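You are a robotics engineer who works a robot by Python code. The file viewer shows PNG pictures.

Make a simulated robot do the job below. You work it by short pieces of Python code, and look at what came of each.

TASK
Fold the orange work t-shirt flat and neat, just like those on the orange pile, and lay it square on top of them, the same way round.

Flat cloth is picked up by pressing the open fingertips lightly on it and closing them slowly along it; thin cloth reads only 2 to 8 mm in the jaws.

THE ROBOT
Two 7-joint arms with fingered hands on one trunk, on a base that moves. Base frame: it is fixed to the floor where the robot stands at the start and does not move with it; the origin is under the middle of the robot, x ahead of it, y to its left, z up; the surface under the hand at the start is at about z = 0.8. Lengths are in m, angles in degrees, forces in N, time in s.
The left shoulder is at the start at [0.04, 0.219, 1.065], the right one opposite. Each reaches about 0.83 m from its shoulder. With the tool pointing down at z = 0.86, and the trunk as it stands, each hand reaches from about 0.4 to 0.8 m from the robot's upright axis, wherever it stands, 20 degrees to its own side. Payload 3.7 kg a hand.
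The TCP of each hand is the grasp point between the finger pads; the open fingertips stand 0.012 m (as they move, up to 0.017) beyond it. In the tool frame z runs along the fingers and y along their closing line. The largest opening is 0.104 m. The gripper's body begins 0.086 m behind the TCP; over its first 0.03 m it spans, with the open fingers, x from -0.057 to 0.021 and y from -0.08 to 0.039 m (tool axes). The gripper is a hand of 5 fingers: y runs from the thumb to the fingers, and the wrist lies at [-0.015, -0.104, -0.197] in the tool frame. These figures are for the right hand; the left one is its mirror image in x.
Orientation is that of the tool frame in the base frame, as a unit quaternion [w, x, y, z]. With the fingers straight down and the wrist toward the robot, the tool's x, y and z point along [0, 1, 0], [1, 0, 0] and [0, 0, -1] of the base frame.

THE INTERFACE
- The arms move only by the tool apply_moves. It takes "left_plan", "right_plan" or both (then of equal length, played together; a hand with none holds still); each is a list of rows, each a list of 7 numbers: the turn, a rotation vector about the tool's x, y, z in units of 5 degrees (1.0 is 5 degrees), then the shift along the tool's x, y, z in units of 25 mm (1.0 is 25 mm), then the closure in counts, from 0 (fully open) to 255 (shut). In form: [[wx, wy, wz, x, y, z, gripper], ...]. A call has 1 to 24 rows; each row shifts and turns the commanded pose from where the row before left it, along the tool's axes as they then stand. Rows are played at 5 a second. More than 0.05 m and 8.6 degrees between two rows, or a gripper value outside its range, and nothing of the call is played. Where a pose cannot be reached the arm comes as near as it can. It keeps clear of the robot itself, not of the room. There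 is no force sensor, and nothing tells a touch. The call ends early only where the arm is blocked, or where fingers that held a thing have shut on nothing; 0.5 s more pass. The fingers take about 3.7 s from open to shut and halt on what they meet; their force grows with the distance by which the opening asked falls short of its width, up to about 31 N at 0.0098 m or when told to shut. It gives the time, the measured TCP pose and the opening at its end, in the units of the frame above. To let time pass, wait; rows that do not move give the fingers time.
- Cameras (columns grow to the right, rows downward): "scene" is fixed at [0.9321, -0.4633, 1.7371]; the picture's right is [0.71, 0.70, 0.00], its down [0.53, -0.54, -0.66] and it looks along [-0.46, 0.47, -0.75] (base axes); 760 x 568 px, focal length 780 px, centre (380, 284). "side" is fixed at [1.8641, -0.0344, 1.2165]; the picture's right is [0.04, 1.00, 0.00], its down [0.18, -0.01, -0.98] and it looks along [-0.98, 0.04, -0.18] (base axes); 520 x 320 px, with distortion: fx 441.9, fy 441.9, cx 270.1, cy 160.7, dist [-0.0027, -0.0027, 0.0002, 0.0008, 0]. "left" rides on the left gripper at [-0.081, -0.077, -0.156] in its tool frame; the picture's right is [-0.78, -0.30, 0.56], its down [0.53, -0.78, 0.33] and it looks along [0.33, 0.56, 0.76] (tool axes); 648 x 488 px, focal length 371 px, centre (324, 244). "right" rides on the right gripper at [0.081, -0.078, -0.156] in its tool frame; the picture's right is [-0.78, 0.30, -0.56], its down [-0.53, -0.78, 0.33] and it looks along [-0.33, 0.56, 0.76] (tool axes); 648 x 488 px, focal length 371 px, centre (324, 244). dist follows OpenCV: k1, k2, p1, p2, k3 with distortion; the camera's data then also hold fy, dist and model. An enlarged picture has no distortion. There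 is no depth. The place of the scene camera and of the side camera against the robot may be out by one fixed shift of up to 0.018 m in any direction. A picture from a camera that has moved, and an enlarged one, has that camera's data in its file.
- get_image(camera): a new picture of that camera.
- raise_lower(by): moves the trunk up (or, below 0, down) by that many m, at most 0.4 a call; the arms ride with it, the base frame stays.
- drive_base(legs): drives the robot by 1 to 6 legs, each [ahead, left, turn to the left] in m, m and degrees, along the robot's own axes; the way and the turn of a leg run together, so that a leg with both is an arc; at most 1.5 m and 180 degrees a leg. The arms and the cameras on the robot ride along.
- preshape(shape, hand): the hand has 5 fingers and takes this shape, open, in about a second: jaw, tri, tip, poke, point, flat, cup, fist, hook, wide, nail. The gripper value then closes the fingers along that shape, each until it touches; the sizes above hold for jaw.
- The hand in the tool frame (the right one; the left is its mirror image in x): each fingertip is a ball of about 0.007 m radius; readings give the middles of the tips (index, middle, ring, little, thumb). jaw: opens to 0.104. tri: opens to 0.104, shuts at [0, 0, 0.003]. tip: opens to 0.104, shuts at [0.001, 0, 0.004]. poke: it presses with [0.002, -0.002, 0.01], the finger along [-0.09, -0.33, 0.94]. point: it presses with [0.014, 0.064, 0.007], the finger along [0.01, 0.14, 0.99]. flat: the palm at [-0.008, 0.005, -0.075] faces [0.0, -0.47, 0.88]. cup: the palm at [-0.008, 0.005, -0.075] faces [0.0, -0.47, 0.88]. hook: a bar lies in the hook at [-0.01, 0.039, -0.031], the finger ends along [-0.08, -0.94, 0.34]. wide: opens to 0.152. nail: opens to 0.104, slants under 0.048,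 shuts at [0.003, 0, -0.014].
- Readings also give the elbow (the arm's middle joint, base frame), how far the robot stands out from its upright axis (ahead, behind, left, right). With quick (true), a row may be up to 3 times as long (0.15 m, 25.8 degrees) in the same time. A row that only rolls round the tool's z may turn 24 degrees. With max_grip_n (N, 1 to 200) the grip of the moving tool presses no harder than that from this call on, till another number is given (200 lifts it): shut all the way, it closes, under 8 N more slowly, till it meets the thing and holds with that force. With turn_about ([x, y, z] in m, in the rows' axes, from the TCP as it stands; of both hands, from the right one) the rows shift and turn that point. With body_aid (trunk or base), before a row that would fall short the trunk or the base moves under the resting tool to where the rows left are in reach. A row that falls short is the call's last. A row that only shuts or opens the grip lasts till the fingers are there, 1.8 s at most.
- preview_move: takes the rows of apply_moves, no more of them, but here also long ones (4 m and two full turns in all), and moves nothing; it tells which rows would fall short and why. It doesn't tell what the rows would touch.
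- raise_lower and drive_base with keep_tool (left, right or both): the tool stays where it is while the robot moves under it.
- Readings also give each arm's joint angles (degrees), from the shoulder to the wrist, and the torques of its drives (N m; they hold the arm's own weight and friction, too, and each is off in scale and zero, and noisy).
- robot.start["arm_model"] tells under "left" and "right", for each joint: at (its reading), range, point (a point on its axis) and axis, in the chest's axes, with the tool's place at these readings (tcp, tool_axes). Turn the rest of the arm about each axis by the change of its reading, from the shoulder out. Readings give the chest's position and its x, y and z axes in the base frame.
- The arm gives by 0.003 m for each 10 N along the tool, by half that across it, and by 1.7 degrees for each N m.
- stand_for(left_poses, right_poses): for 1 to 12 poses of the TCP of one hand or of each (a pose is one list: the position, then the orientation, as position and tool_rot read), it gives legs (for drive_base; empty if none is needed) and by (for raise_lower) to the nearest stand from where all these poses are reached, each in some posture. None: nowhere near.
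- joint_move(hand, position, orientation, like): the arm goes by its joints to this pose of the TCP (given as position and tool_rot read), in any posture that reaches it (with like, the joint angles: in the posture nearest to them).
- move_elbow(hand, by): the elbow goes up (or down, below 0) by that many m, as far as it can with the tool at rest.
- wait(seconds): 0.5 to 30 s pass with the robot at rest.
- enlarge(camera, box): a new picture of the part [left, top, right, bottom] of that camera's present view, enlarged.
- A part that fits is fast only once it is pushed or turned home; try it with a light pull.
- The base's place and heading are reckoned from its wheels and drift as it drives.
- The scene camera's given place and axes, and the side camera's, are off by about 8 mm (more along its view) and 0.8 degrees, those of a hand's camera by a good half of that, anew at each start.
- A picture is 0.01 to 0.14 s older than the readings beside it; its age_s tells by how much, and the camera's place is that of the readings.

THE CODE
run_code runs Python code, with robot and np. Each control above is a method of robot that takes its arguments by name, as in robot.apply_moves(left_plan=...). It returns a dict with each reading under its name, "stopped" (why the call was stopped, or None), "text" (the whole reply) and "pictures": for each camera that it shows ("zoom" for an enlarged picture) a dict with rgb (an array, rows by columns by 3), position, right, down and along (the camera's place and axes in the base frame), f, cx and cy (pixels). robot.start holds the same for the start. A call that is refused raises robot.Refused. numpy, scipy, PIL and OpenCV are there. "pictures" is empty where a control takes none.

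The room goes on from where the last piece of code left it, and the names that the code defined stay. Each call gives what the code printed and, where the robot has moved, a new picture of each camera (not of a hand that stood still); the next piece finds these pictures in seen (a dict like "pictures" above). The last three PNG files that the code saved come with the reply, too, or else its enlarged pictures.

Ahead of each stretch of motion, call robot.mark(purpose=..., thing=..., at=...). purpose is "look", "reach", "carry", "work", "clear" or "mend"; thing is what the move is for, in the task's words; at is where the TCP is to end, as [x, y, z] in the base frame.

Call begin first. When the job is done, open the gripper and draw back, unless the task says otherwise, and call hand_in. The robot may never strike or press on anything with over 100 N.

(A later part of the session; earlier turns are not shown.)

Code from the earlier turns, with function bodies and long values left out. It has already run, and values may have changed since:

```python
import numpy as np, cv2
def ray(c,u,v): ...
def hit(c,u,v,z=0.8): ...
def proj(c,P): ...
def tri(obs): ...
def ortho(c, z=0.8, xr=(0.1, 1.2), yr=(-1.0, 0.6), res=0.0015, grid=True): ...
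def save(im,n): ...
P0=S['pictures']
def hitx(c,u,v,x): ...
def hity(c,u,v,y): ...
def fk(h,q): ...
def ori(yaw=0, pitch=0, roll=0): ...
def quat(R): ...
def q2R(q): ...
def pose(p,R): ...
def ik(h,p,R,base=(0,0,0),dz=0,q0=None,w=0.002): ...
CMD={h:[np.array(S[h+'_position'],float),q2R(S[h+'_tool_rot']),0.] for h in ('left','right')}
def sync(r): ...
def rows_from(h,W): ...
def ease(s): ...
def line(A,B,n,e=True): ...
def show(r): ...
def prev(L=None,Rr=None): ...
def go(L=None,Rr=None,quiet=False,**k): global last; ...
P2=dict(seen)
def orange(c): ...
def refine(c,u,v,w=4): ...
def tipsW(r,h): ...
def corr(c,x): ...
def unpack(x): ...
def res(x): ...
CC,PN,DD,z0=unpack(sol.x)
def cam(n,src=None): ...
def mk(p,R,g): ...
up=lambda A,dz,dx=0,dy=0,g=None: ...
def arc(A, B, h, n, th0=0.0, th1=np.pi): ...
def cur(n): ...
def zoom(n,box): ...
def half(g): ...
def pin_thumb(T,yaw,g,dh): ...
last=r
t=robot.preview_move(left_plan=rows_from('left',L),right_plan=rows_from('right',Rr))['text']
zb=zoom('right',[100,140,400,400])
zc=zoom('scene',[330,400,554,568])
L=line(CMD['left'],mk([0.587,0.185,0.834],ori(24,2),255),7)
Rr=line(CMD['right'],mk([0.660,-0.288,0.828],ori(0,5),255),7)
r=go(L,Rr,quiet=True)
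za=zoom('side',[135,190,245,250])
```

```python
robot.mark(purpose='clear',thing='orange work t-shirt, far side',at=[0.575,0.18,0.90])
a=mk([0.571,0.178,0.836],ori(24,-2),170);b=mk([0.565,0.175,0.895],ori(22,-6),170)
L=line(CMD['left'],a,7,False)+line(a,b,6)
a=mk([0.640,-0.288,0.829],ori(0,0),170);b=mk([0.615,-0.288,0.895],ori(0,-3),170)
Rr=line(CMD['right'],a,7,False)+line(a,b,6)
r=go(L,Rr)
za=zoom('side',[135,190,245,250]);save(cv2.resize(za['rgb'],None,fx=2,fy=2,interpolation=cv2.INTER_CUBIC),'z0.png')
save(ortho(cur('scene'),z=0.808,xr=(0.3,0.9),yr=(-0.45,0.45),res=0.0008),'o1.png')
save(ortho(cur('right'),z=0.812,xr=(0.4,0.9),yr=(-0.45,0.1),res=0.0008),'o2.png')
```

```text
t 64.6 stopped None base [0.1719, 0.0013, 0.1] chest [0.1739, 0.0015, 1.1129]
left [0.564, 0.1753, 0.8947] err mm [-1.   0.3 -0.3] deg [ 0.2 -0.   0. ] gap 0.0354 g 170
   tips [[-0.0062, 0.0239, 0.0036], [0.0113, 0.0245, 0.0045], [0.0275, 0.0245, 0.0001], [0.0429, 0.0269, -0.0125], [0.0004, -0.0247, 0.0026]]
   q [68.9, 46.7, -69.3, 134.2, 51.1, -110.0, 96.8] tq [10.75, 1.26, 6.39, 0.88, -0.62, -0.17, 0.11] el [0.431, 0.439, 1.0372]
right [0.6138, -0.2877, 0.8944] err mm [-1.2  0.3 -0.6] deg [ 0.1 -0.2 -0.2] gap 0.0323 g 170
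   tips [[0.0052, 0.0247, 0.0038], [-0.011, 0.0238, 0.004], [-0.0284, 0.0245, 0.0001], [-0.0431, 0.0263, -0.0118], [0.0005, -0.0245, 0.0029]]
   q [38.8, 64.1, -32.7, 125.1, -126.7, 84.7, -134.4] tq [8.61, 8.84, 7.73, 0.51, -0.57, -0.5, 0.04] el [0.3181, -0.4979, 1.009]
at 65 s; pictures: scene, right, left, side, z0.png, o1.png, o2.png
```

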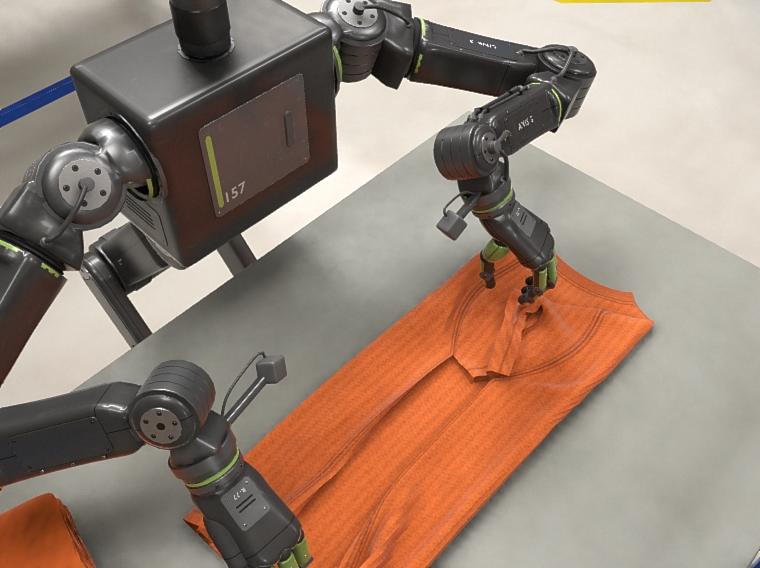

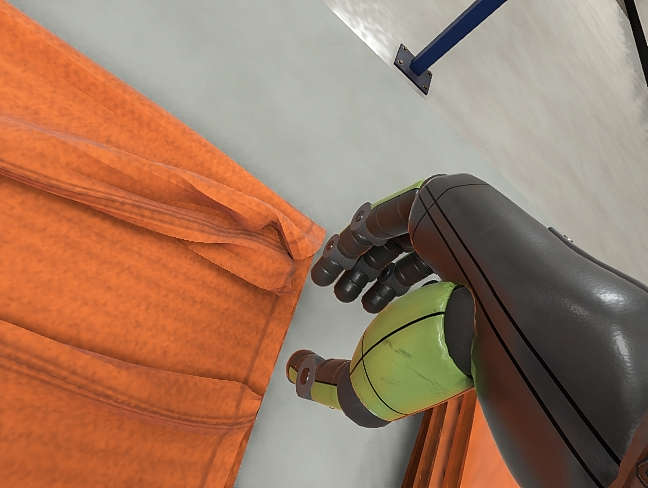

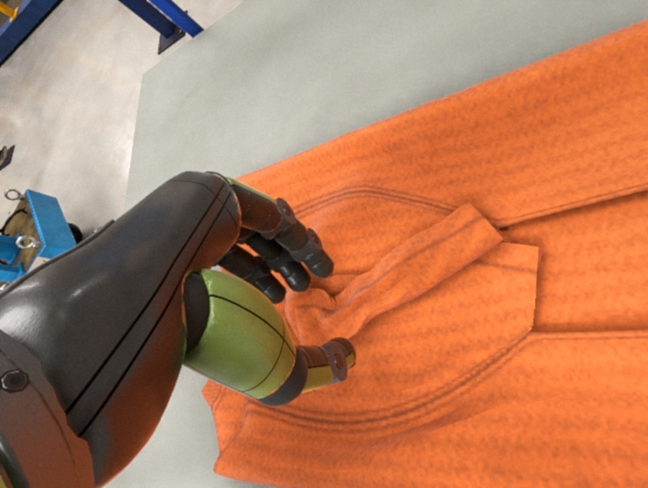

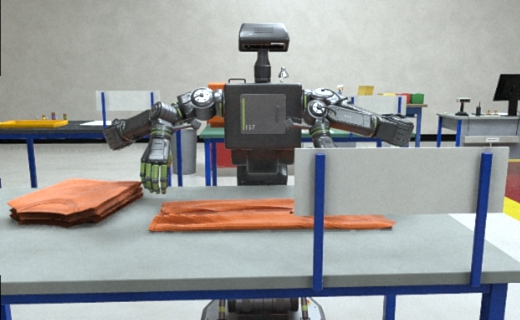

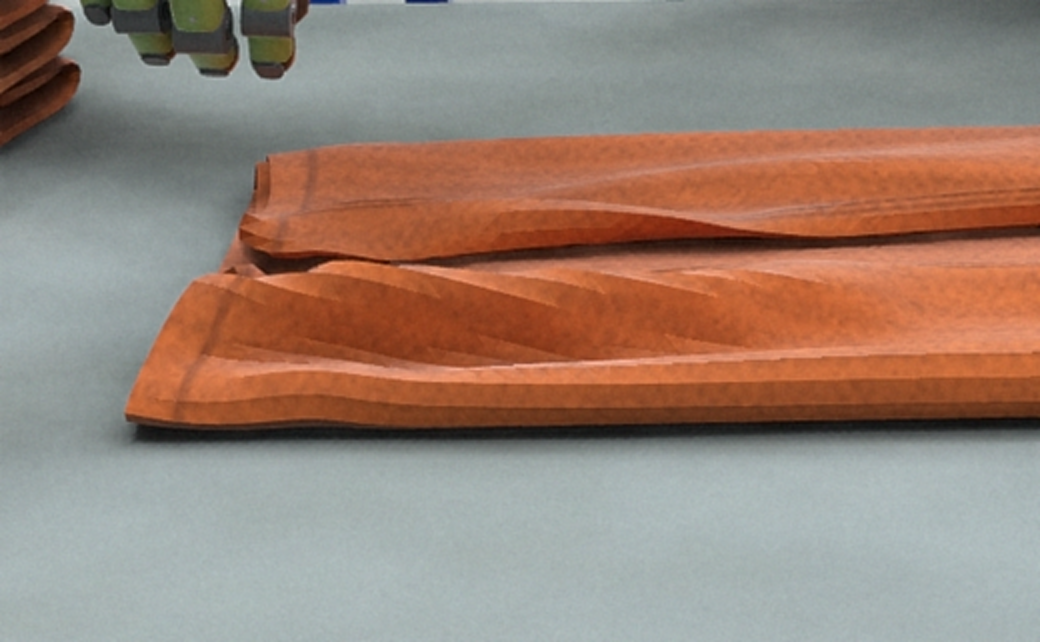

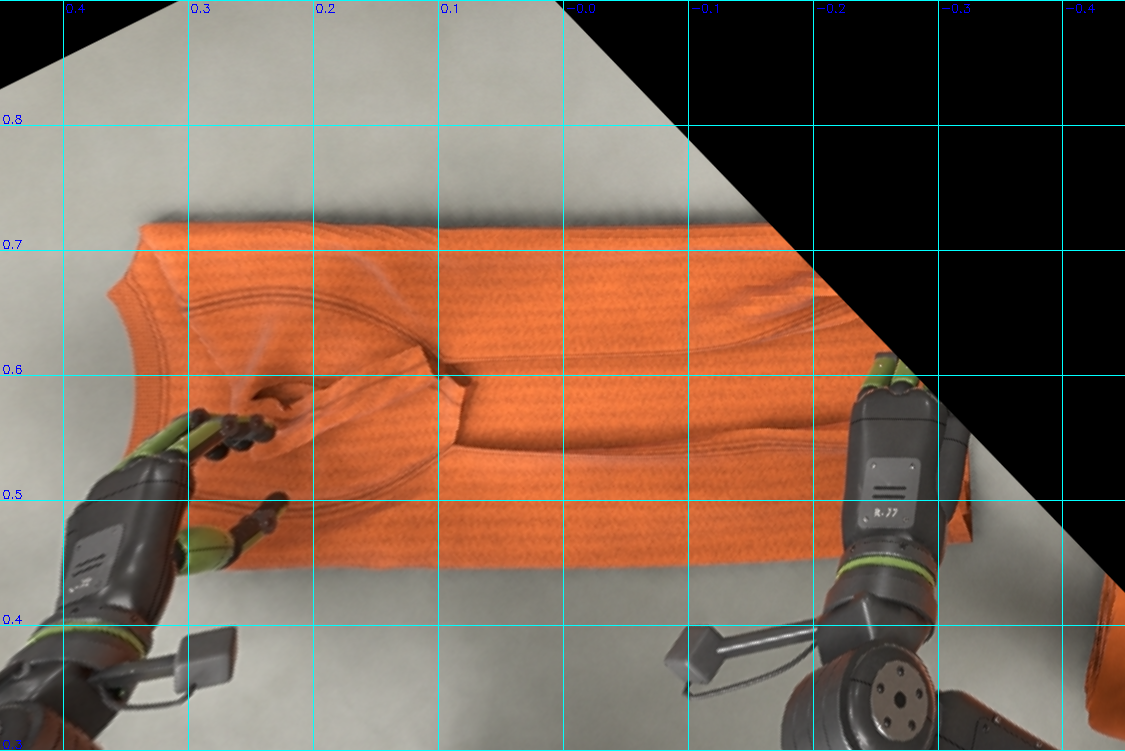

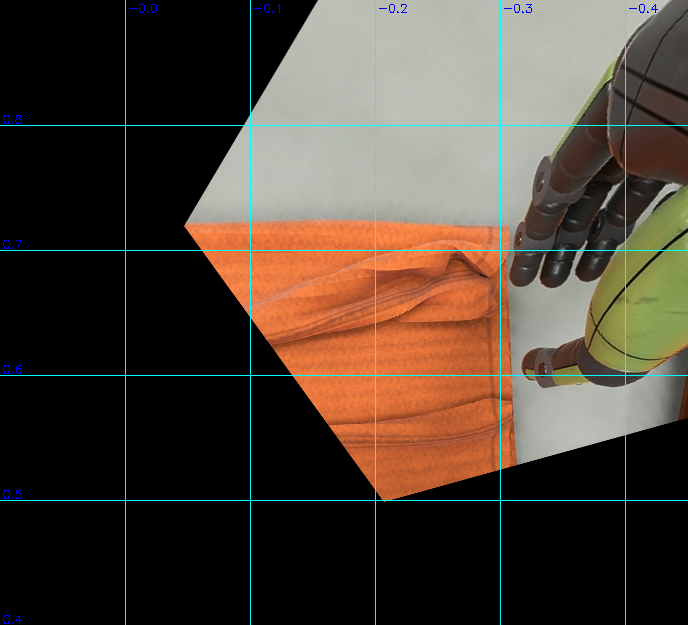

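```python
zr=zoom('right',[120,140,360,320]);zl=zoom('left',[260,180,540,390]);zs2=zoom('scene',[470,270,610,390])
save(zr['rgb'],'z0.png');save(zl['rgb'],'z1.png');save(zs2['rgb'],'z2.png')
za=zoom('side',[135,190,245,250]);cr=cur('right')
def sh(c,d): 
    c=dict(c);c['position']=c['position']+np.array(d);return c
zah=sh(za,[0.005,0.001,0])
print('ridge top',tri([(zah,350/2,262/2),(cr,272,222)]))
print('fold corner',tri([(zah,126/2,415/2),(cr,326,231)]))
print('hem of pleat',tri([(zah,195/2,280/2),(cr,297,257)]))
```

```text
ridge top (array([ 0.68012775, -0.25679164,  0.8377735 ]), [array([1.5, 0.2]), array([1.2, 0.5])])
fold corner (array([ 0.72313157, -0.3113227 ,  0.80679874]), [array([3.7, 1.4]), array([2.4, 0.8])])
hem of pleat (array([ 0.67519166, -0.29535517,  0.8286214 ]), [array([14.2,  4.7]), array([11. ,  3.5])])
at 65 s; pictures: z0.png, z1.png, z2.png
```

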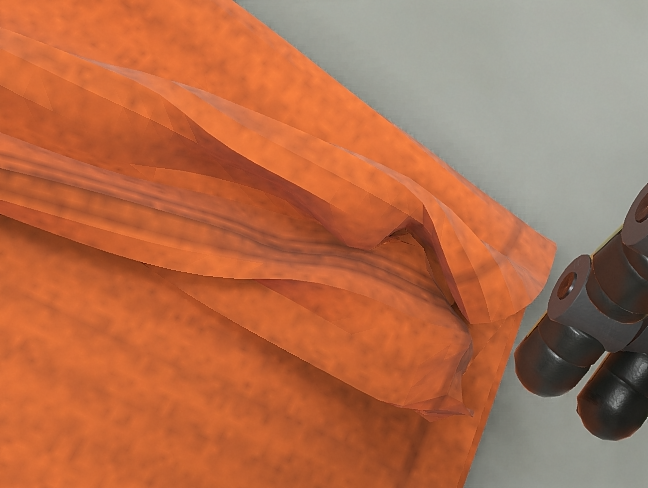

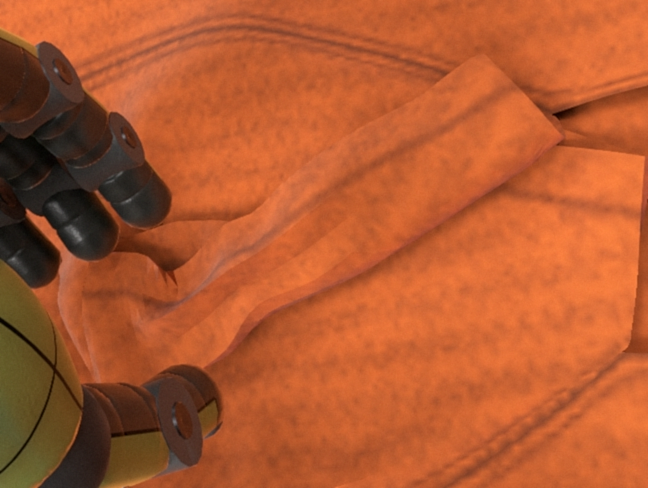

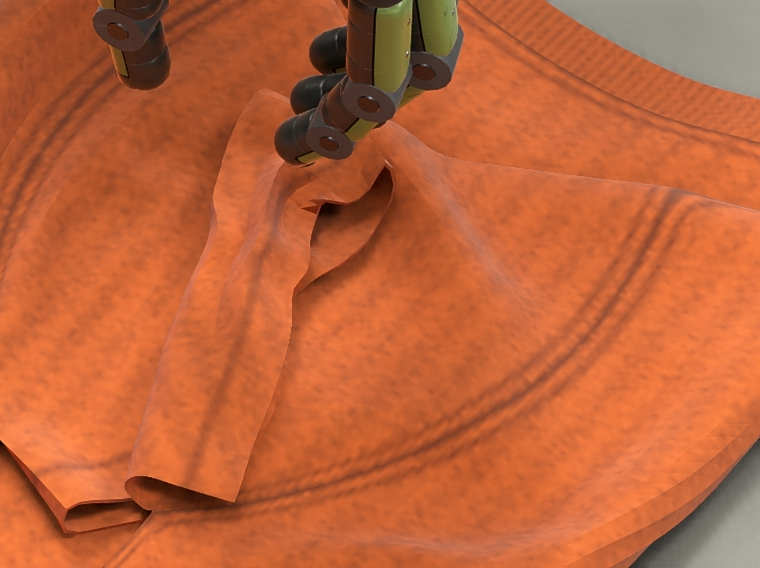

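```python
for nm,u,v in [('low',236,502),('mid',292,295),('tip',390,170),('foldlow',128,485),('foldmid',215,200),('foldtip',260,92)]:
    print(nm,(hit(zs2,u,v,0.824)+[0.005,0.001,0]).round(3))
def pin_fing(F,yaw,g,dh):
    d=2*half(g);R=ori(yaw,-np.degrees(np.arcsin(dh/d)))
    return (np.array(F)-R@np.array([0,half(g),0.004]),R,g)
FL=np.array([0.640,0.218,0.8130]);FR=np.array([0.716,-0.268,0.8100])
gsL=np.linspace(225,0,21);gsR=np.linspace(240,0,21);dhL=np.linspace(0.004,0.008,21);dhR=np.linspace(0.003,0.007,21)
dhL=np.minimum(0.0075,0.004+np.arange(21)*0.0008);dhR=np.minimum(0.0065,0.003+np.arange(21)*0.0008)
SL=[pin_fing(FL,22,g,d) for g,d in zip(gsL,dhL)];SR=[pin_fing(FR,0,g,d) for g,d in zip(gsR,dhR)]
A,B=SL[0],SR[0]
L=line(CMD['left'],up(A,0.05),6)+line(up(A,0.05),up(A,0.006),3)+line(up(A,0.006),A,2)
Rr=line(CMD['right'],up(B,0.055),6)+line(up(B,0.055),up(B,0.006),3)+line(up(B,0.006),B,2)
t=robot.preview_move(left_plan=rows_from('left',L+SL[2::2]),right_plan=rows_from('right',Rr+SR[2::2]))['text'];print(t)
if t.startswith('every row'):
    robot.mark(purpose='mend',thing='orange work t-shirt, smooth the far sleeve and flap',at=[0.627,0.213,0.819])
    r=go(L,Rr)
    za=zoom('left',[200,180,520,420]);zb=zoom('right',[130,160,450,400])
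```

```text
low [0.636 0.106 0.824]
mid [0.602 0.177 0.824]
tip [0.594 0.237 0.824]
foldlow [0.61  0.089 0.824]
foldmid [0.562 0.19  0.824]
foldtip [0.545 0.235 0.824]
every row is in reach
left fingertips at the last pose, as now bent (base frame): [[0.608, 0.199, 0.815], [0.603, 0.215, 0.815], [0.597, 0.23, 0.819], [0.593, 0.246, 0.831], [0.56, 0.186, 0.819]]
right fingertips at the last pose, as now bent (base frame): [[0.68, -0.262, 0.811], [0.68, -0.279, 0.811], [0.682, -0.296, 0.815], [0.683, -0.311, 0.827], [0.631, -0.268, 0.815]]
t 67.3 stopped None base [0.1719, 0.0013, 0.1] chest [0.1742, 0.0019, 1.1124]
left [0.627, 0.2138, 0.8203] err mm [-1.1  0.6  1.3] deg [ 0.1 -0.5 -0. ] gap 0.0129 g 225
   tips [[-0.0062, 0.0123, 0.0042], [0.011, 0.0133, 0.003], [0.027, 0.0139, -0.0002], [0.042, 0.0146, -0.0117], [0.0, -0.0141, 0.0033]]
   q [62.6, 51.0, -73.3, 118.4, 43.7, -91.2, 85.3] tq [9.59, 2.92, 5.13, 0.92, -0.56, 0.0, -0.04] el [0.4061, 0.456, 1.019]
right [0.7051, -0.2675, 0.8156] err mm [-1.   0.5  0.1] deg [-0.2 -0.1  0.1] gap 0.0061 g 240
   tips [[0.0059, 0.0083, 0.0032], [-0.0112, 0.0082, 0.0026], [-0.0278, 0.0054, 0.0004], [-0.0436, 0.0071, -0.012], [0.0016, -0.0035, 0.0012]]
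   q [45.7, 46.2, -43.0, 98.3, -134.7, 80.7, -144.8] tq [12.38, 5.95, 7.25, 1.35, -0.42, -0.74, 0.01] el [0.3871, -0.4359, 0.963]
at 68 s; pictures: scene, right, left, side, 134_zoom.png, 135_zoom.png
```

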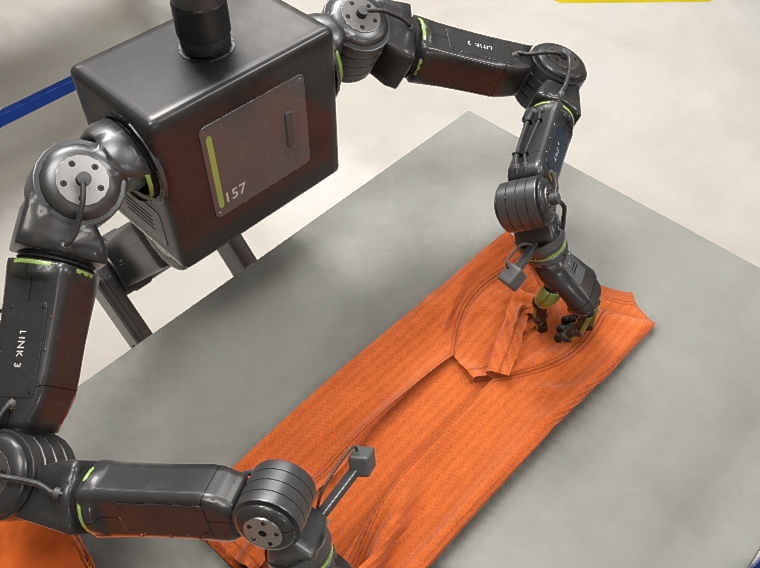

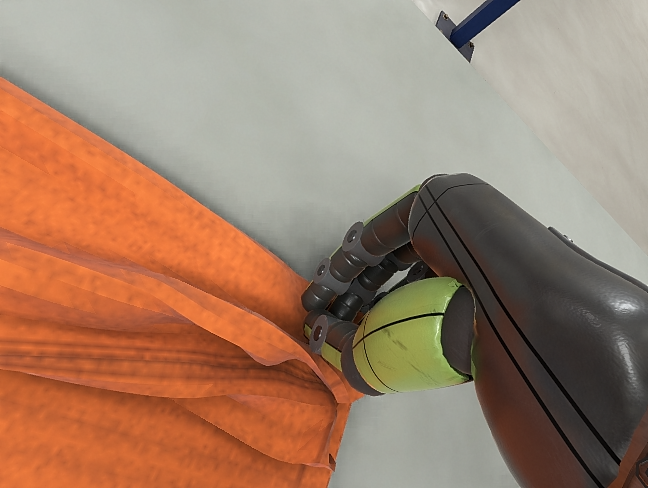

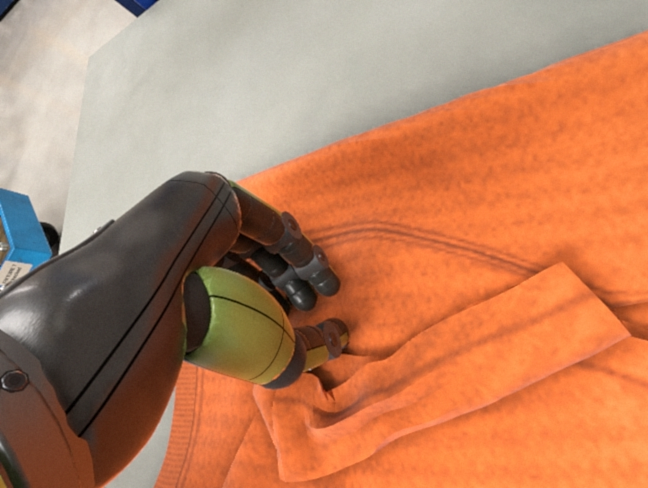

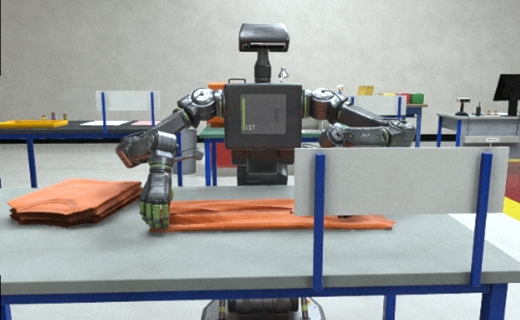

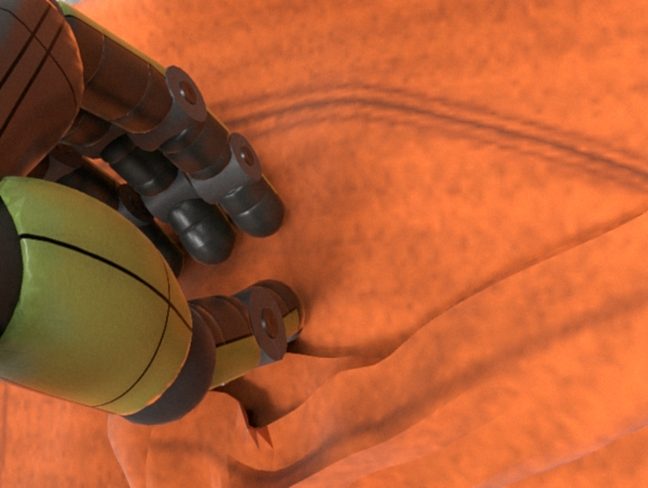

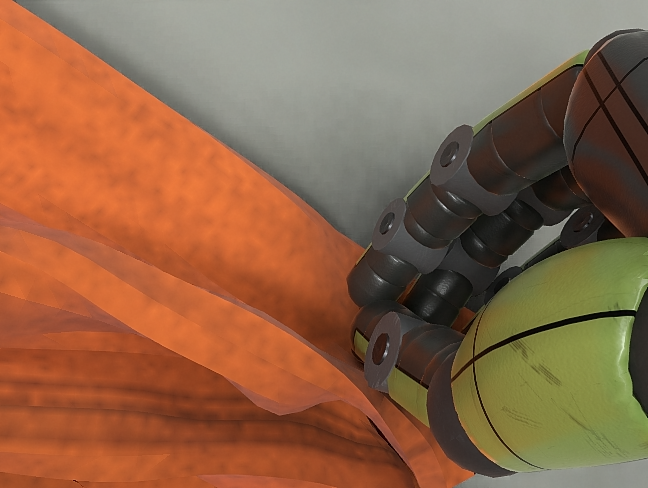

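```python
SL2=[up(p,-0.001) for p in SL];SR2=[up(p,-0.002) for p in SR]
r=go(SL2+SL2[-1:],SR2+SR2[-1:])
za=zoom('left',[200,150,600,488]);zb=zoom('right',[60,120,460,488]);zc=zoom('side',[135,190,245,250])
```

```text
t 73.1 stopped None base [0.172, 0.0013, 0.1] chest [0.174, 0.0018, 1.1125]
left [0.5841, 0.1958, 0.82] err mm [-1.1 -0.   0.3] deg [ 0.  -0.4  0.1] gap 0.1034 g 0
   tips [[-0.0064, 0.0583, 0.003], [0.0107, 0.0626, 0.0045], [0.0282, 0.0591, 0.0004], [0.0427, 0.0584, -0.0188], [-0.0002, -0.0593, 0.0021]]
   q [60.4, 50.9, -76.6, 129.8, 35.8, -97.6, 94.7] tq [8.58, 2.57, 4.89, 2.21, -0.34, -0.16, 0.12] el [0.402, 0.455, 1.011]
right [0.6561, -0.2678, 0.8152] err mm [-0.7  0.2 -0. ] deg [ 0.1 -0.1 -0. ] gap 0.0983 g 0
   tips [[0.0056, 0.0574, 0.0029], [-0.0107, 0.0593, 0.0039], [-0.0281, 0.0609, -0.0001], [-0.0431, 0.0576, -0.0192], [-0.0006, -0.0585, 0.0021]]
   q [36.1, 54.4, -40.2, 113.8, -138.7, 77.2, -136.5] tq [9.72, 8.34, 7.22, 1.15, -0.53, -0.49, 0.02] el [0.3389, -0.4669, 0.9652]
at 73 s; pictures: scene, right, left, side, 138_zoom.png, 139_zoom.png, 140_zoom.png
```

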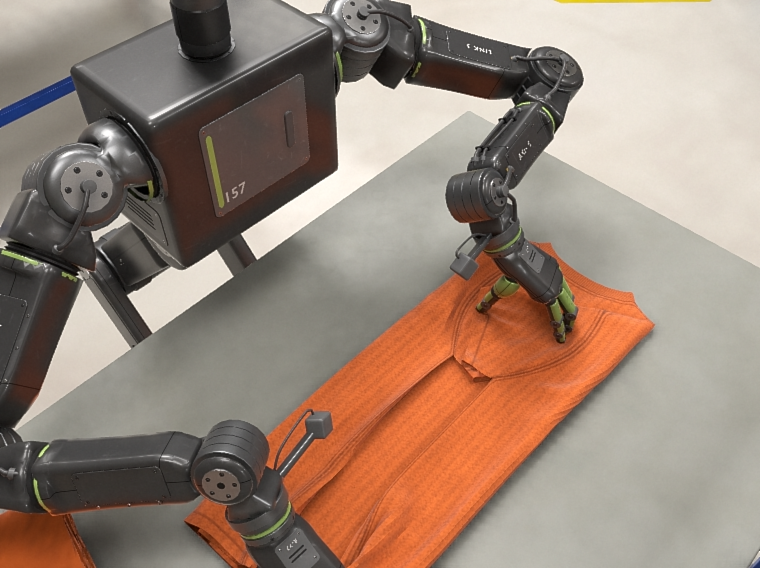

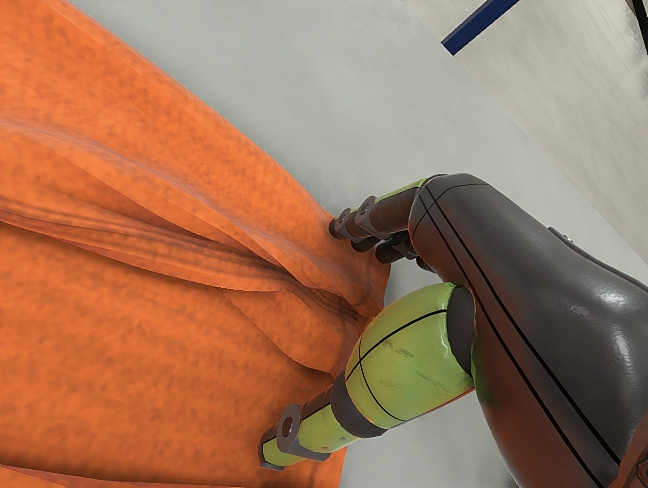

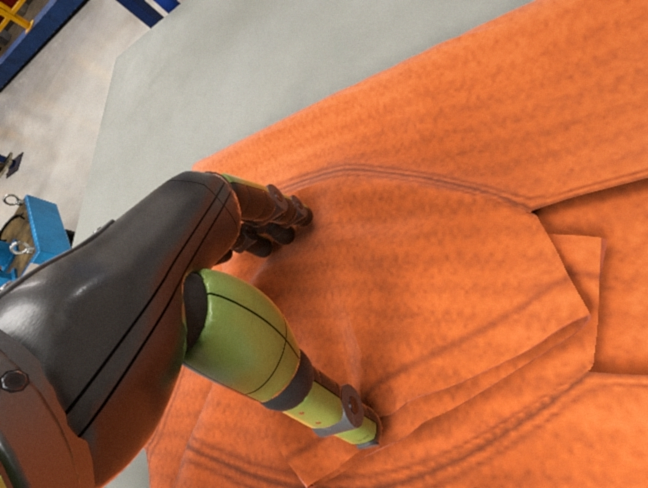

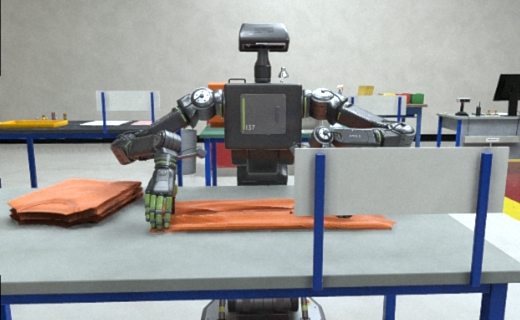

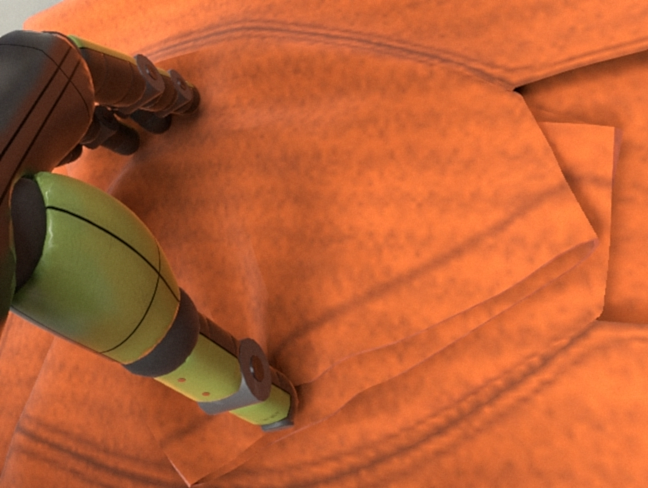

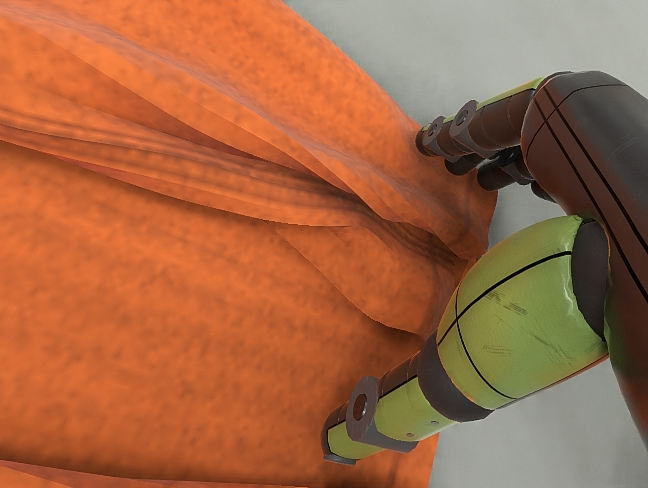

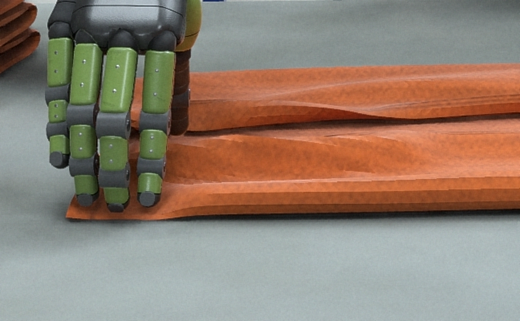

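```python
cr=cur('right')
im=ortho(cr,z=0.818,xr=(0.55,0.78),yr=(-0.34,-0.1),res=0.0003)
save(im,'o1.png')
zc=zoom('scene',[300,440,470,568]);save(zc['rgb'],'z0.png')
print('leg',hit(corr(P2['left'],CC['left']),420,425,0.0))
for u,v in [(205,300),(320,300)]: print(hitx(corr(P0['side'],CC['side']),u,v,0.05))
```

```text
leg [0.25039795 0.49764832 0.        ]
[ 0.05       -0.25119958  0.25105342]
[0.05       0.25295895 0.24027186]
at 73 s; pictures: o1.png, z0.png
```

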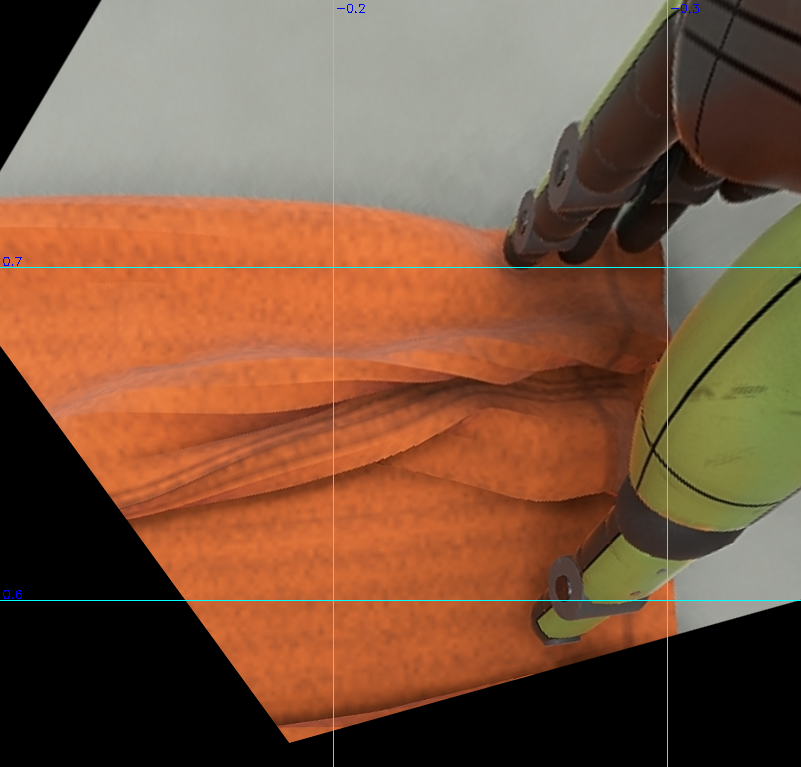

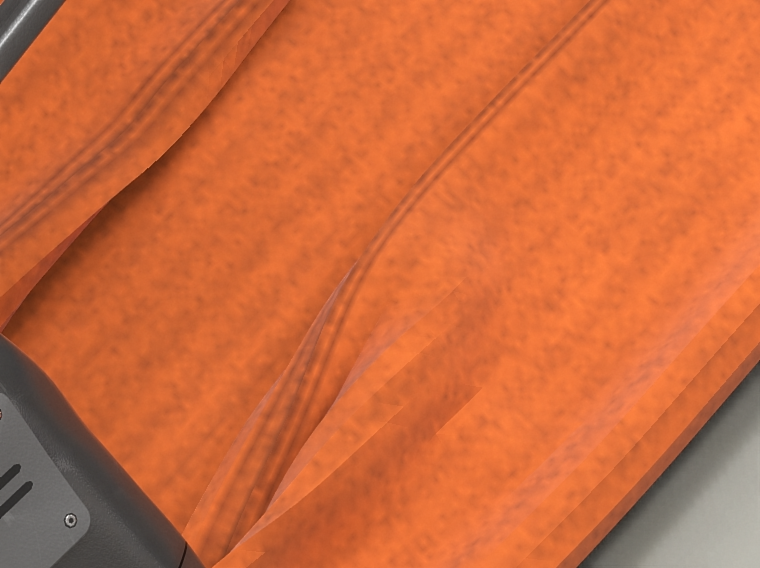

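```python
robot.mark(purpose='mend',thing='orange work t-shirt, smooth the far flap',at=[0.657,-0.268,0.813])
F=FR+[0,0,-0.002]
seq=[(0,0.018),(20,0.028),(50,0.029),(80,0.027),(110,0.023),(140,0.018),(150,0.015),(150,0.012),(150,0.008),(150,0.005)]
seq+=[(g,0.0035) for g in np.linspace(150,0,13)[1:]]+[(0,0.0035)]
Rr=[pin_fing(F,0,g,d) for g,d in seq]
a=up(CMD['left'],0.03)
L=line(CMD['left'],a,3)+line(a,mk([0.52,0.0,0.90],ori(-50,0),100),len(Rr)-3)
t=robot.preview_move(left_plan=rows_from('left',L),right_plan=rows_from('right',Rr))['text'];print(t)
if t.startswith('every row'):
    r=go(L,Rr)
    save(ortho(cur('right'),z=0.818,xr=(0.55,0.78),yr=(-0.34,-0.1),res=0.0003),'o1.png')
    save(ortho(cur('scene'),z=0.812,xr=(0.3,0.9),yr=(-0.45,0.45),res=0.0008),'o2.png')
```

```text
every row is in reach
left fingertips at the last pose, as now bent (base frame): [[0.553, -0.052, 0.899], [0.565, -0.039, 0.896], [0.578, -0.027, 0.899], [0.588, -0.017, 0.919], [0.48, 0.045, 0.898]]
right fingertips at the last pose, as now bent (base frame): [[0.712, -0.262, 0.809], [0.714, -0.279, 0.808], [0.715, -0.296, 0.812], [0.713, -0.311, 0.831], [0.596, -0.268, 0.813]]
t 78.5 stopped None base [0.1719, 0.0013, 0.1] chest [0.1742, 0.0011, 1.1123]
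left [0.5179, -0.0008, 0.8996] err mm [-2.1 -0.8 -0.4] deg [ 0.   0.  -0.1] gap 0.0649 g 100
   tips [[-0.0066, 0.0386, 0.0044], [0.0113, 0.0392, 0.0034], [0.0275, 0.04, 0.0002], [0.0419, 0.0413, -0.0124], [0.0002, -0.039, 0.0025]]
   q [73.4, 32.8, -76.7, 132.9, 55.2, -76.9, 47.7] tq [11.03, 0.97, 6.97, 0.73, -0.61, 0.6, -0.02] el [0.4799, 0.3769, 1.0381]
right [0.6559, -0.2681, 0.813] err mm [-0.7 -0.1 -0.7] deg [0.  0.1 0. ] gap 0.0969 g 0
   tips [[0.0064, 0.0575, 0.0034], [-0.0107, 0.0593, 0.0039], [-0.0281, 0.0609, -0.0001], [-0.0427, 0.0544, -0.0167], [-0.0003, -0.0599, 0.0015]]
   q [35.1, 54.8, -40.1, 114.7, -140.1, 76.1, -135.7] tq [10.0, 8.03, 7.5, 1.4, -0.58, -0.66, 0.03] el [0.3361, -0.4689, 0.963]
at 79 s; pictures: scene, left, side, o1.png, o2.png
```

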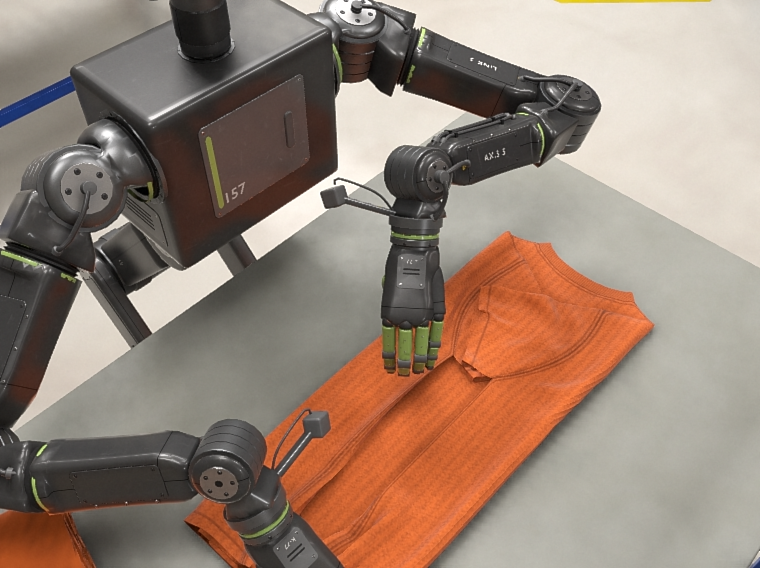

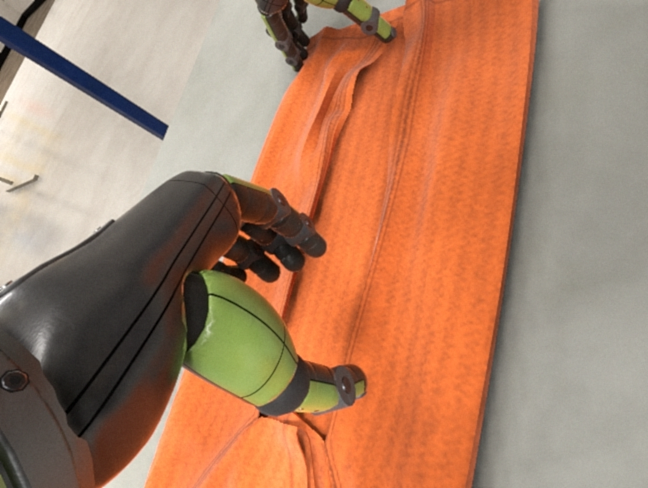

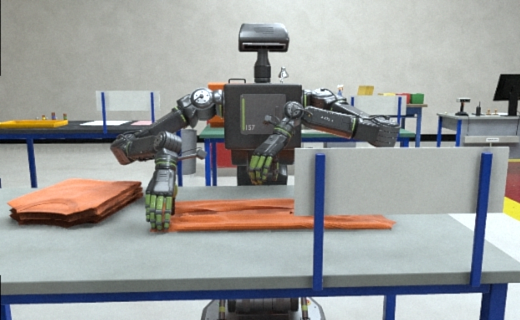

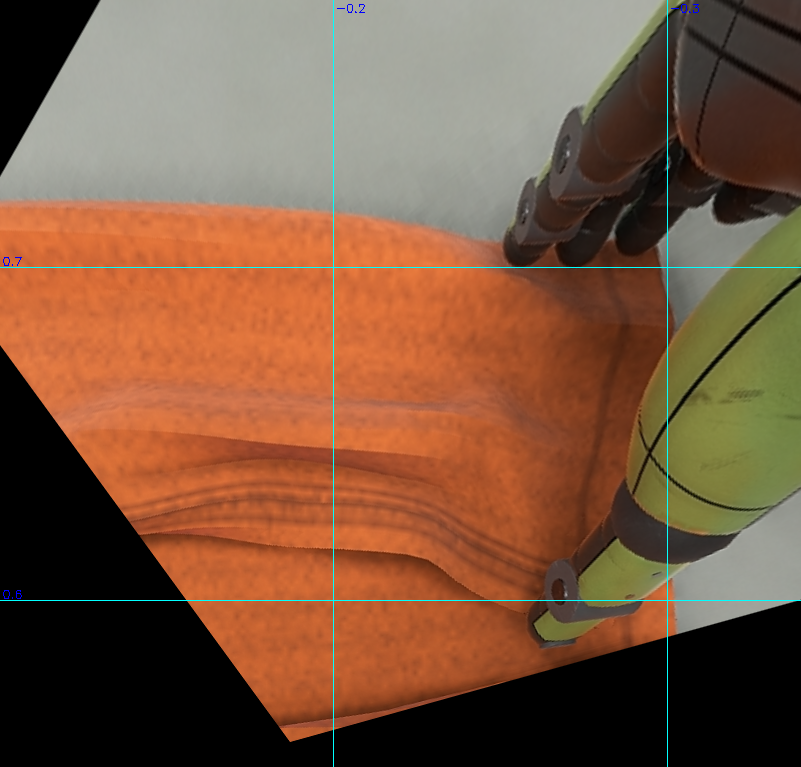

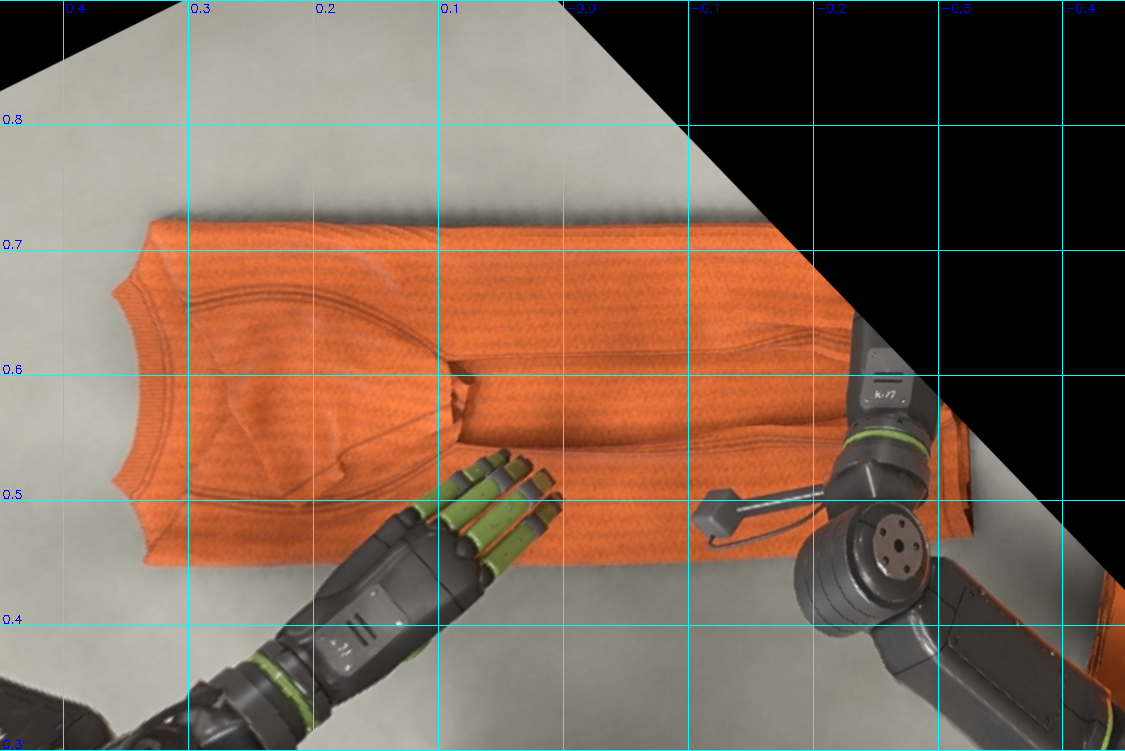

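```python
robot.mark(purpose='reach',thing='orange work t-shirt, hem',at=[0.674,-0.268,0.865])
a=up(CMD['right'],0.035)
Rr=line(CMD['right'],a,3)+line(a,mk([0.674,-0.268,0.865],ori(90,0),95),14)
L=line(CMD['left'],mk([0.506,-0.280,0.865],ori(-90,0),95),17)
t=robot.preview_move(left_plan=rows_from('left',L),right_plan=rows_from('right',Rr))['text'];print(t)
if t.startswith('every row'):
    r=go(L,Rr)
    save(np.hstack([ortho(cur('left'),z=0.81,xr=(0.42,0.78),yr=(-0.38,-0.12),res=0.0005),ortho(cur('right'),z=0.81,xr=(0.42,0.78),yr=(-0.38,-0.12),res=0.0005)]),'o1.png')
```

```text
right hand would fall short: row 9, 10, 11, 12, 13, 14, 15, 16, 17 (row 9: joint 7 at its end (1 is at the shoulder); short by 0.002 m and 6.0 degrees; another posture of the arm reaches the last pose; with body_aid the robot looks for a place from which the rows are in reach)
left fingertips at the last pose, as now bent (base frame): [[0.498, -0.319, 0.861], [0.515, -0.319, 0.861], [0.531, -0.32, 0.865], [0.546, -0.321, 0.877], [0.504, -0.241, 0.862]]
right fingertips at the last pose, as now bent (base frame): [[0.667, -0.21, 0.862], [0.684, -0.209, 0.861], [0.701, -0.208, 0.865], [0.716, -0.214, 0.882], [0.673, -0.328, 0.863]]
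at 79 s; pictures: scene, side
```

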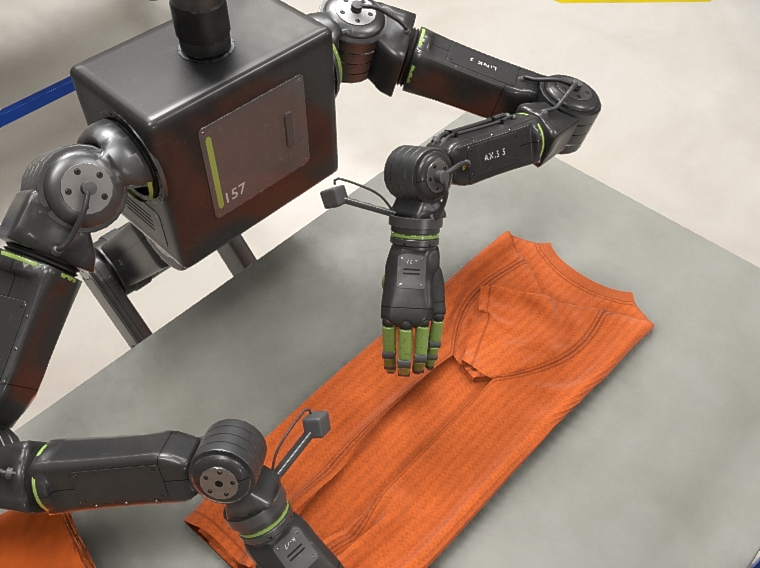

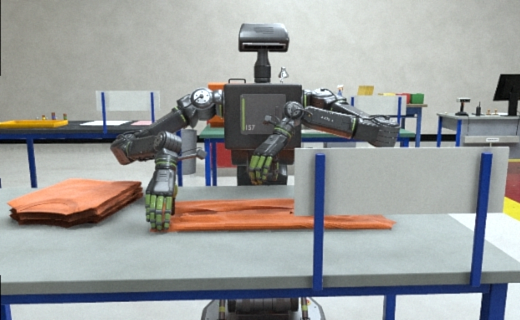

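```python
qr=np.array(last['right_joint angles']);qf=qr.copy();qf[4]+=180;qf[5]*=-1;qf[6]+=180
print(fk('right',qr)[0],fk('right',qf)[0])
def chain(h,PP,q,dz=0.048):
    for p,R,b in PP:
        q,ep,er,el=ik(h,p,R,b,dz,q);print('  ',h,np.round(p,2),b,q.round(0),round(ep,1),round(er,1),el.round(2))
    return q
b0=(0.172,0,0);b1=(0.172,0.16,0)
q=chain('right',[([0.674,-0.268,0.90],ori(90),b0),([0.674,-0.268,0.815],ori(90),b0),([0.674,-0.2,0.98],ori(90),b0),([0.674,-0.08,1.08],ori(90),b0),([0.674,0.08,1.08],ori(90),b1),([0.674,0.22,0.96],ori(90),b1),([0.674,0.29,0.84],ori(90,-10),b1),([0.674,0.33,0.84],ori(90,3),b1)],qf)
q=chain('left',[([0.506,-0.28,0.865],ori(-90),b0),([0.506,-0.27,0.815],ori(-90),b0),([0.506,-0.2,0.98],ori(-90,10),b0),([0.506,-0.08,1.08],ori(-90,25),b0),([0.506,0.08,1.08],ori(-90,25),b1),([0.506,0.22,0.96],ori(-90,25),b1),([0.506,0.29,0.84],ori(-90,20),b1),([0.506,0.33,0.84],ori(-90,-3),b1)],last['left_joint angles'])
```

```text
[ 0.48125278 -0.26903029 -0.29661825] [ 0.48128366 -0.26907443 -0.29652647]
   right [ 0.67 -0.27  0.9 ] (0.172, 0, 0) [  53.   40.  -26.   77.   88. -104.  -64.] 0.0 0.0 [ 0.42 -0.41  0.98]
   right [ 0.67 -0.27  0.82] (0.172, 0, 0) [ 45.  39. -27.  74.  85. -96. -72.] 0.0 0.0 [ 0.4  -0.41  0.95]
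   right [ 0.67 -0.2   0.98] (0.172, 0, 0) [  63.   33.  -28.   81.   89. -107.  -50.] 0.0 0.0 [ 0.46 -0.38  1.01]
   right [ 0.67 -0.08  1.08] (0.172, 0, 0) [  79.   17.  -33.   76.   87. -109.  -34.] 0.0 0.0 [ 0.51 -0.3   1.07]
   right [0.67 0.08 1.08] (0.172, 0.16, 0) [  79.   17.  -33.   76.   87. -109.  -34.] 0.0 0.0 [ 0.51 -0.14  1.07]
   right [0.67 0.22 0.96] (0.172, 0.16, 0) [ 69.   4. -44.  75.  75. -92. -33.] 0.0 0.0 [ 0.51 -0.07  1.01]
   right [0.67 0.29 0.84] (0.172, 0.16, 0) [ 66.  -9. -56.  56.  64. -82. -37.] 0.0 0.0 [0.5  0.   0.99]
   right [0.67 0.33 0.84] (0.172, 0.16, 0) [ 61.  -9. -51.  57.  67. -74. -41.] 0.0 0.0 [0.49 0.01 0.97]
   left [ 0.51 -0.28  0.86] (0.172, 0, 0) [ 71. -16. -80.  77.  69. -63.  -1.] 0.0 0.0 [0.49 0.11 1.02]
   left [ 0.51 -0.27  0.82] (0.172, 0, 0) [ 66. -14. -84.  77.  66. -59.  -3.] 0.0 0.0 [0.49 0.13 0.99]
   left [ 0.51 -0.2   0.98] (0.172, 0, 0) [ 76.   1. -68. 101.  76. -67.   4.] 0.0 0.0 [0.52 0.21 1.04]
   left [ 0.51 -0.08  1.08] (0.172, 0, 0) [ 72.  22. -48. 118.  91. -67.  -0.] 0.0 0.0 [0.5  0.33 1.03]
   left [0.51 0.08 1.08] (0.172, 0.16, 0) [ 72.  22. -48. 118.  91. -67.  -0.] 0.0 0.0 [0.5  0.49 1.03]
   left [0.51 0.22 0.96] (0.172, 0.16, 0) [ 42.  49. -35. 127. 104. -63. -31.] 0.0 0.0 [0.37 0.61 0.96]
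   left [0.51 0.29 0.84] (0.172, 0.16, 0) [ 24.  58. -35. 120. 106. -60. -56.] 0.0 0.0 [0.3  0.64 0.96]
   left [0.51 0.33 0.84] (0.172, 0.16, 0) [ 37.  57. -41. 125.  89. -77. -37.] 0.0 0.0 [0.33 0.64 0.98]
at 79 s; pictures: none, as the robot has not moved
```

```python
qa=ik('right',[0.674,-0.268,0.92],ori(15),b0,0.048,qr)[0];qb=ik('right',[0.674,-0.268,0.90],ori(90),b0,0.048,qf)[0]
print(qa.round(),qb.round())
off=np.array([0.174,0,1.112])
for s in np.linspace(0,1,11):
    p,R,_=fk('right',qa*(1-s)+qb*s);p=p+off
    print(round(s,1),p.round(2),'cam',(p+R@[0.081,-0.078,-0.156]).round(2),'thumb',(p+R@[0,-0.06,0]).round(2))
```

```text
[  48.   55.  -35.  112. -121.   81. -155.] [  53.   40.  -26.   77.   88. -104.  -64.]
0.0 [ 0.67 -0.27  0.92] cam [ 0.58 -0.21  1.08] thumb [ 0.62 -0.28  0.92]
0.1 [ 0.68 -0.17  0.97] cam [ 0.59 -0.21  1.14] thumb [ 0.62 -0.19  0.97]
0.2 [ 0.69 -0.12  1.07] cam [ 0.61 -0.25  1.19] thumb [ 0.63 -0.13  1.06]
0.3 [ 0.71 -0.14  1.18] cam [ 0.64 -0.31  1.22] thumb [ 0.65 -0.14  1.18]
0.4 [ 0.76 -0.21  1.24] cam [ 0.68 -0.38  1.2 ] thumb [ 0.7  -0.21  1.26]
0.5 [ 0.82 -0.31  1.24] cam [ 0.7  -0.43  1.15] thumb [ 0.77 -0.32  1.27]
0.6 [ 0.86 -0.38  1.17] cam [ 0.7  -0.44  1.08] thumb [ 0.82 -0.41  1.21]
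0.7 [ 0.87 -0.41  1.06] cam [ 0.68 -0.41  1.02] thumb [ 0.84 -0.45  1.1 ]
0.8 [ 0.84 -0.38  0.96] cam [ 0.65 -0.37  1.  ] thumb [ 0.82 -0.43  0.98]
0.9 [ 0.77 -0.32  0.9 ] cam [ 0.62 -0.35  1.02] thumb [ 0.75 -0.38  0.91]
1.0 [ 0.67 -0.27  0.9 ] cam [ 0.59 -0.35  1.06] thumb [ 0.67 -0.33  0.9 ]
at 79 s; pictures: none, as the robot has not moved
```

```python
robot.mark(purpose='reach',thing='orange work t-shirt, hem',at=[0.674,-0.268,0.90])
a=up(CMD['right'],0.03)
Rr=line(CMD['right'],a,2)+line(a,mk([0.674,-0.268,0.92],ori(15,0),60),5)
r=go(None,Rr,quiet=True)
try:
    r=robot.joint_move(hand='right',position=[0.674,-0.268,0.895],orientation=quat(ori(90)),like=[float(v) for v in qb])
    CMD['right'][0]=np.array([0.674,-0.268,0.895]);CMD['right'][1]=ori(90);last=r;show(r)
except robot.Refused as e: print('refused',e)
```

```text
t 88.8 stopped None base [0.1719, 0.0013, 0.1] chest [0.1747, 0.0013, 1.112]
left [0.5182, -0.0004, 0.8996] err mm [-1.8 -0.4 -0.4] deg [ 0.   0.  -0.1] gap 0.0649 g 100
   tips [[-0.0066, 0.0386, 0.0044], [0.0113, 0.0392, 0.0034], [0.0275, 0.04, 0.0002], [0.0419, 0.0413, -0.0124], [0.0002, -0.039, 0.0025]]
   q [73.4, 32.9, -76.7, 133.0, 55.2, -77.0, 47.8] tq [11.12, 0.21, 6.52, 0.46, -0.68, 0.51, 0.08] el [0.4801, 0.3769, 1.0382]
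right [0.6741, -0.2675, 0.8942] err mm [ 0.1  0.5 -0.8] deg [0.  0.1 0.2] gap 0.0775 g 60
   tips [[0.0061, 0.0464, 0.0039], [-0.0113, 0.0469, 0.0043], [-0.0275, 0.0474, -0.0004], [-0.042, 0.0447, -0.0126], [0.0007, -0.0465, 0.0035]]
   q [53.0, 39.9, -26.2, 77.8, 88.1, -103.5, -64.7] tq [13.66, 5.4, 6.1, 1.73, 0.83, 0.32, 0.0] el [0.4219, -0.4141, 0.9769]
at 89 s; pictures: scene, right, side
```

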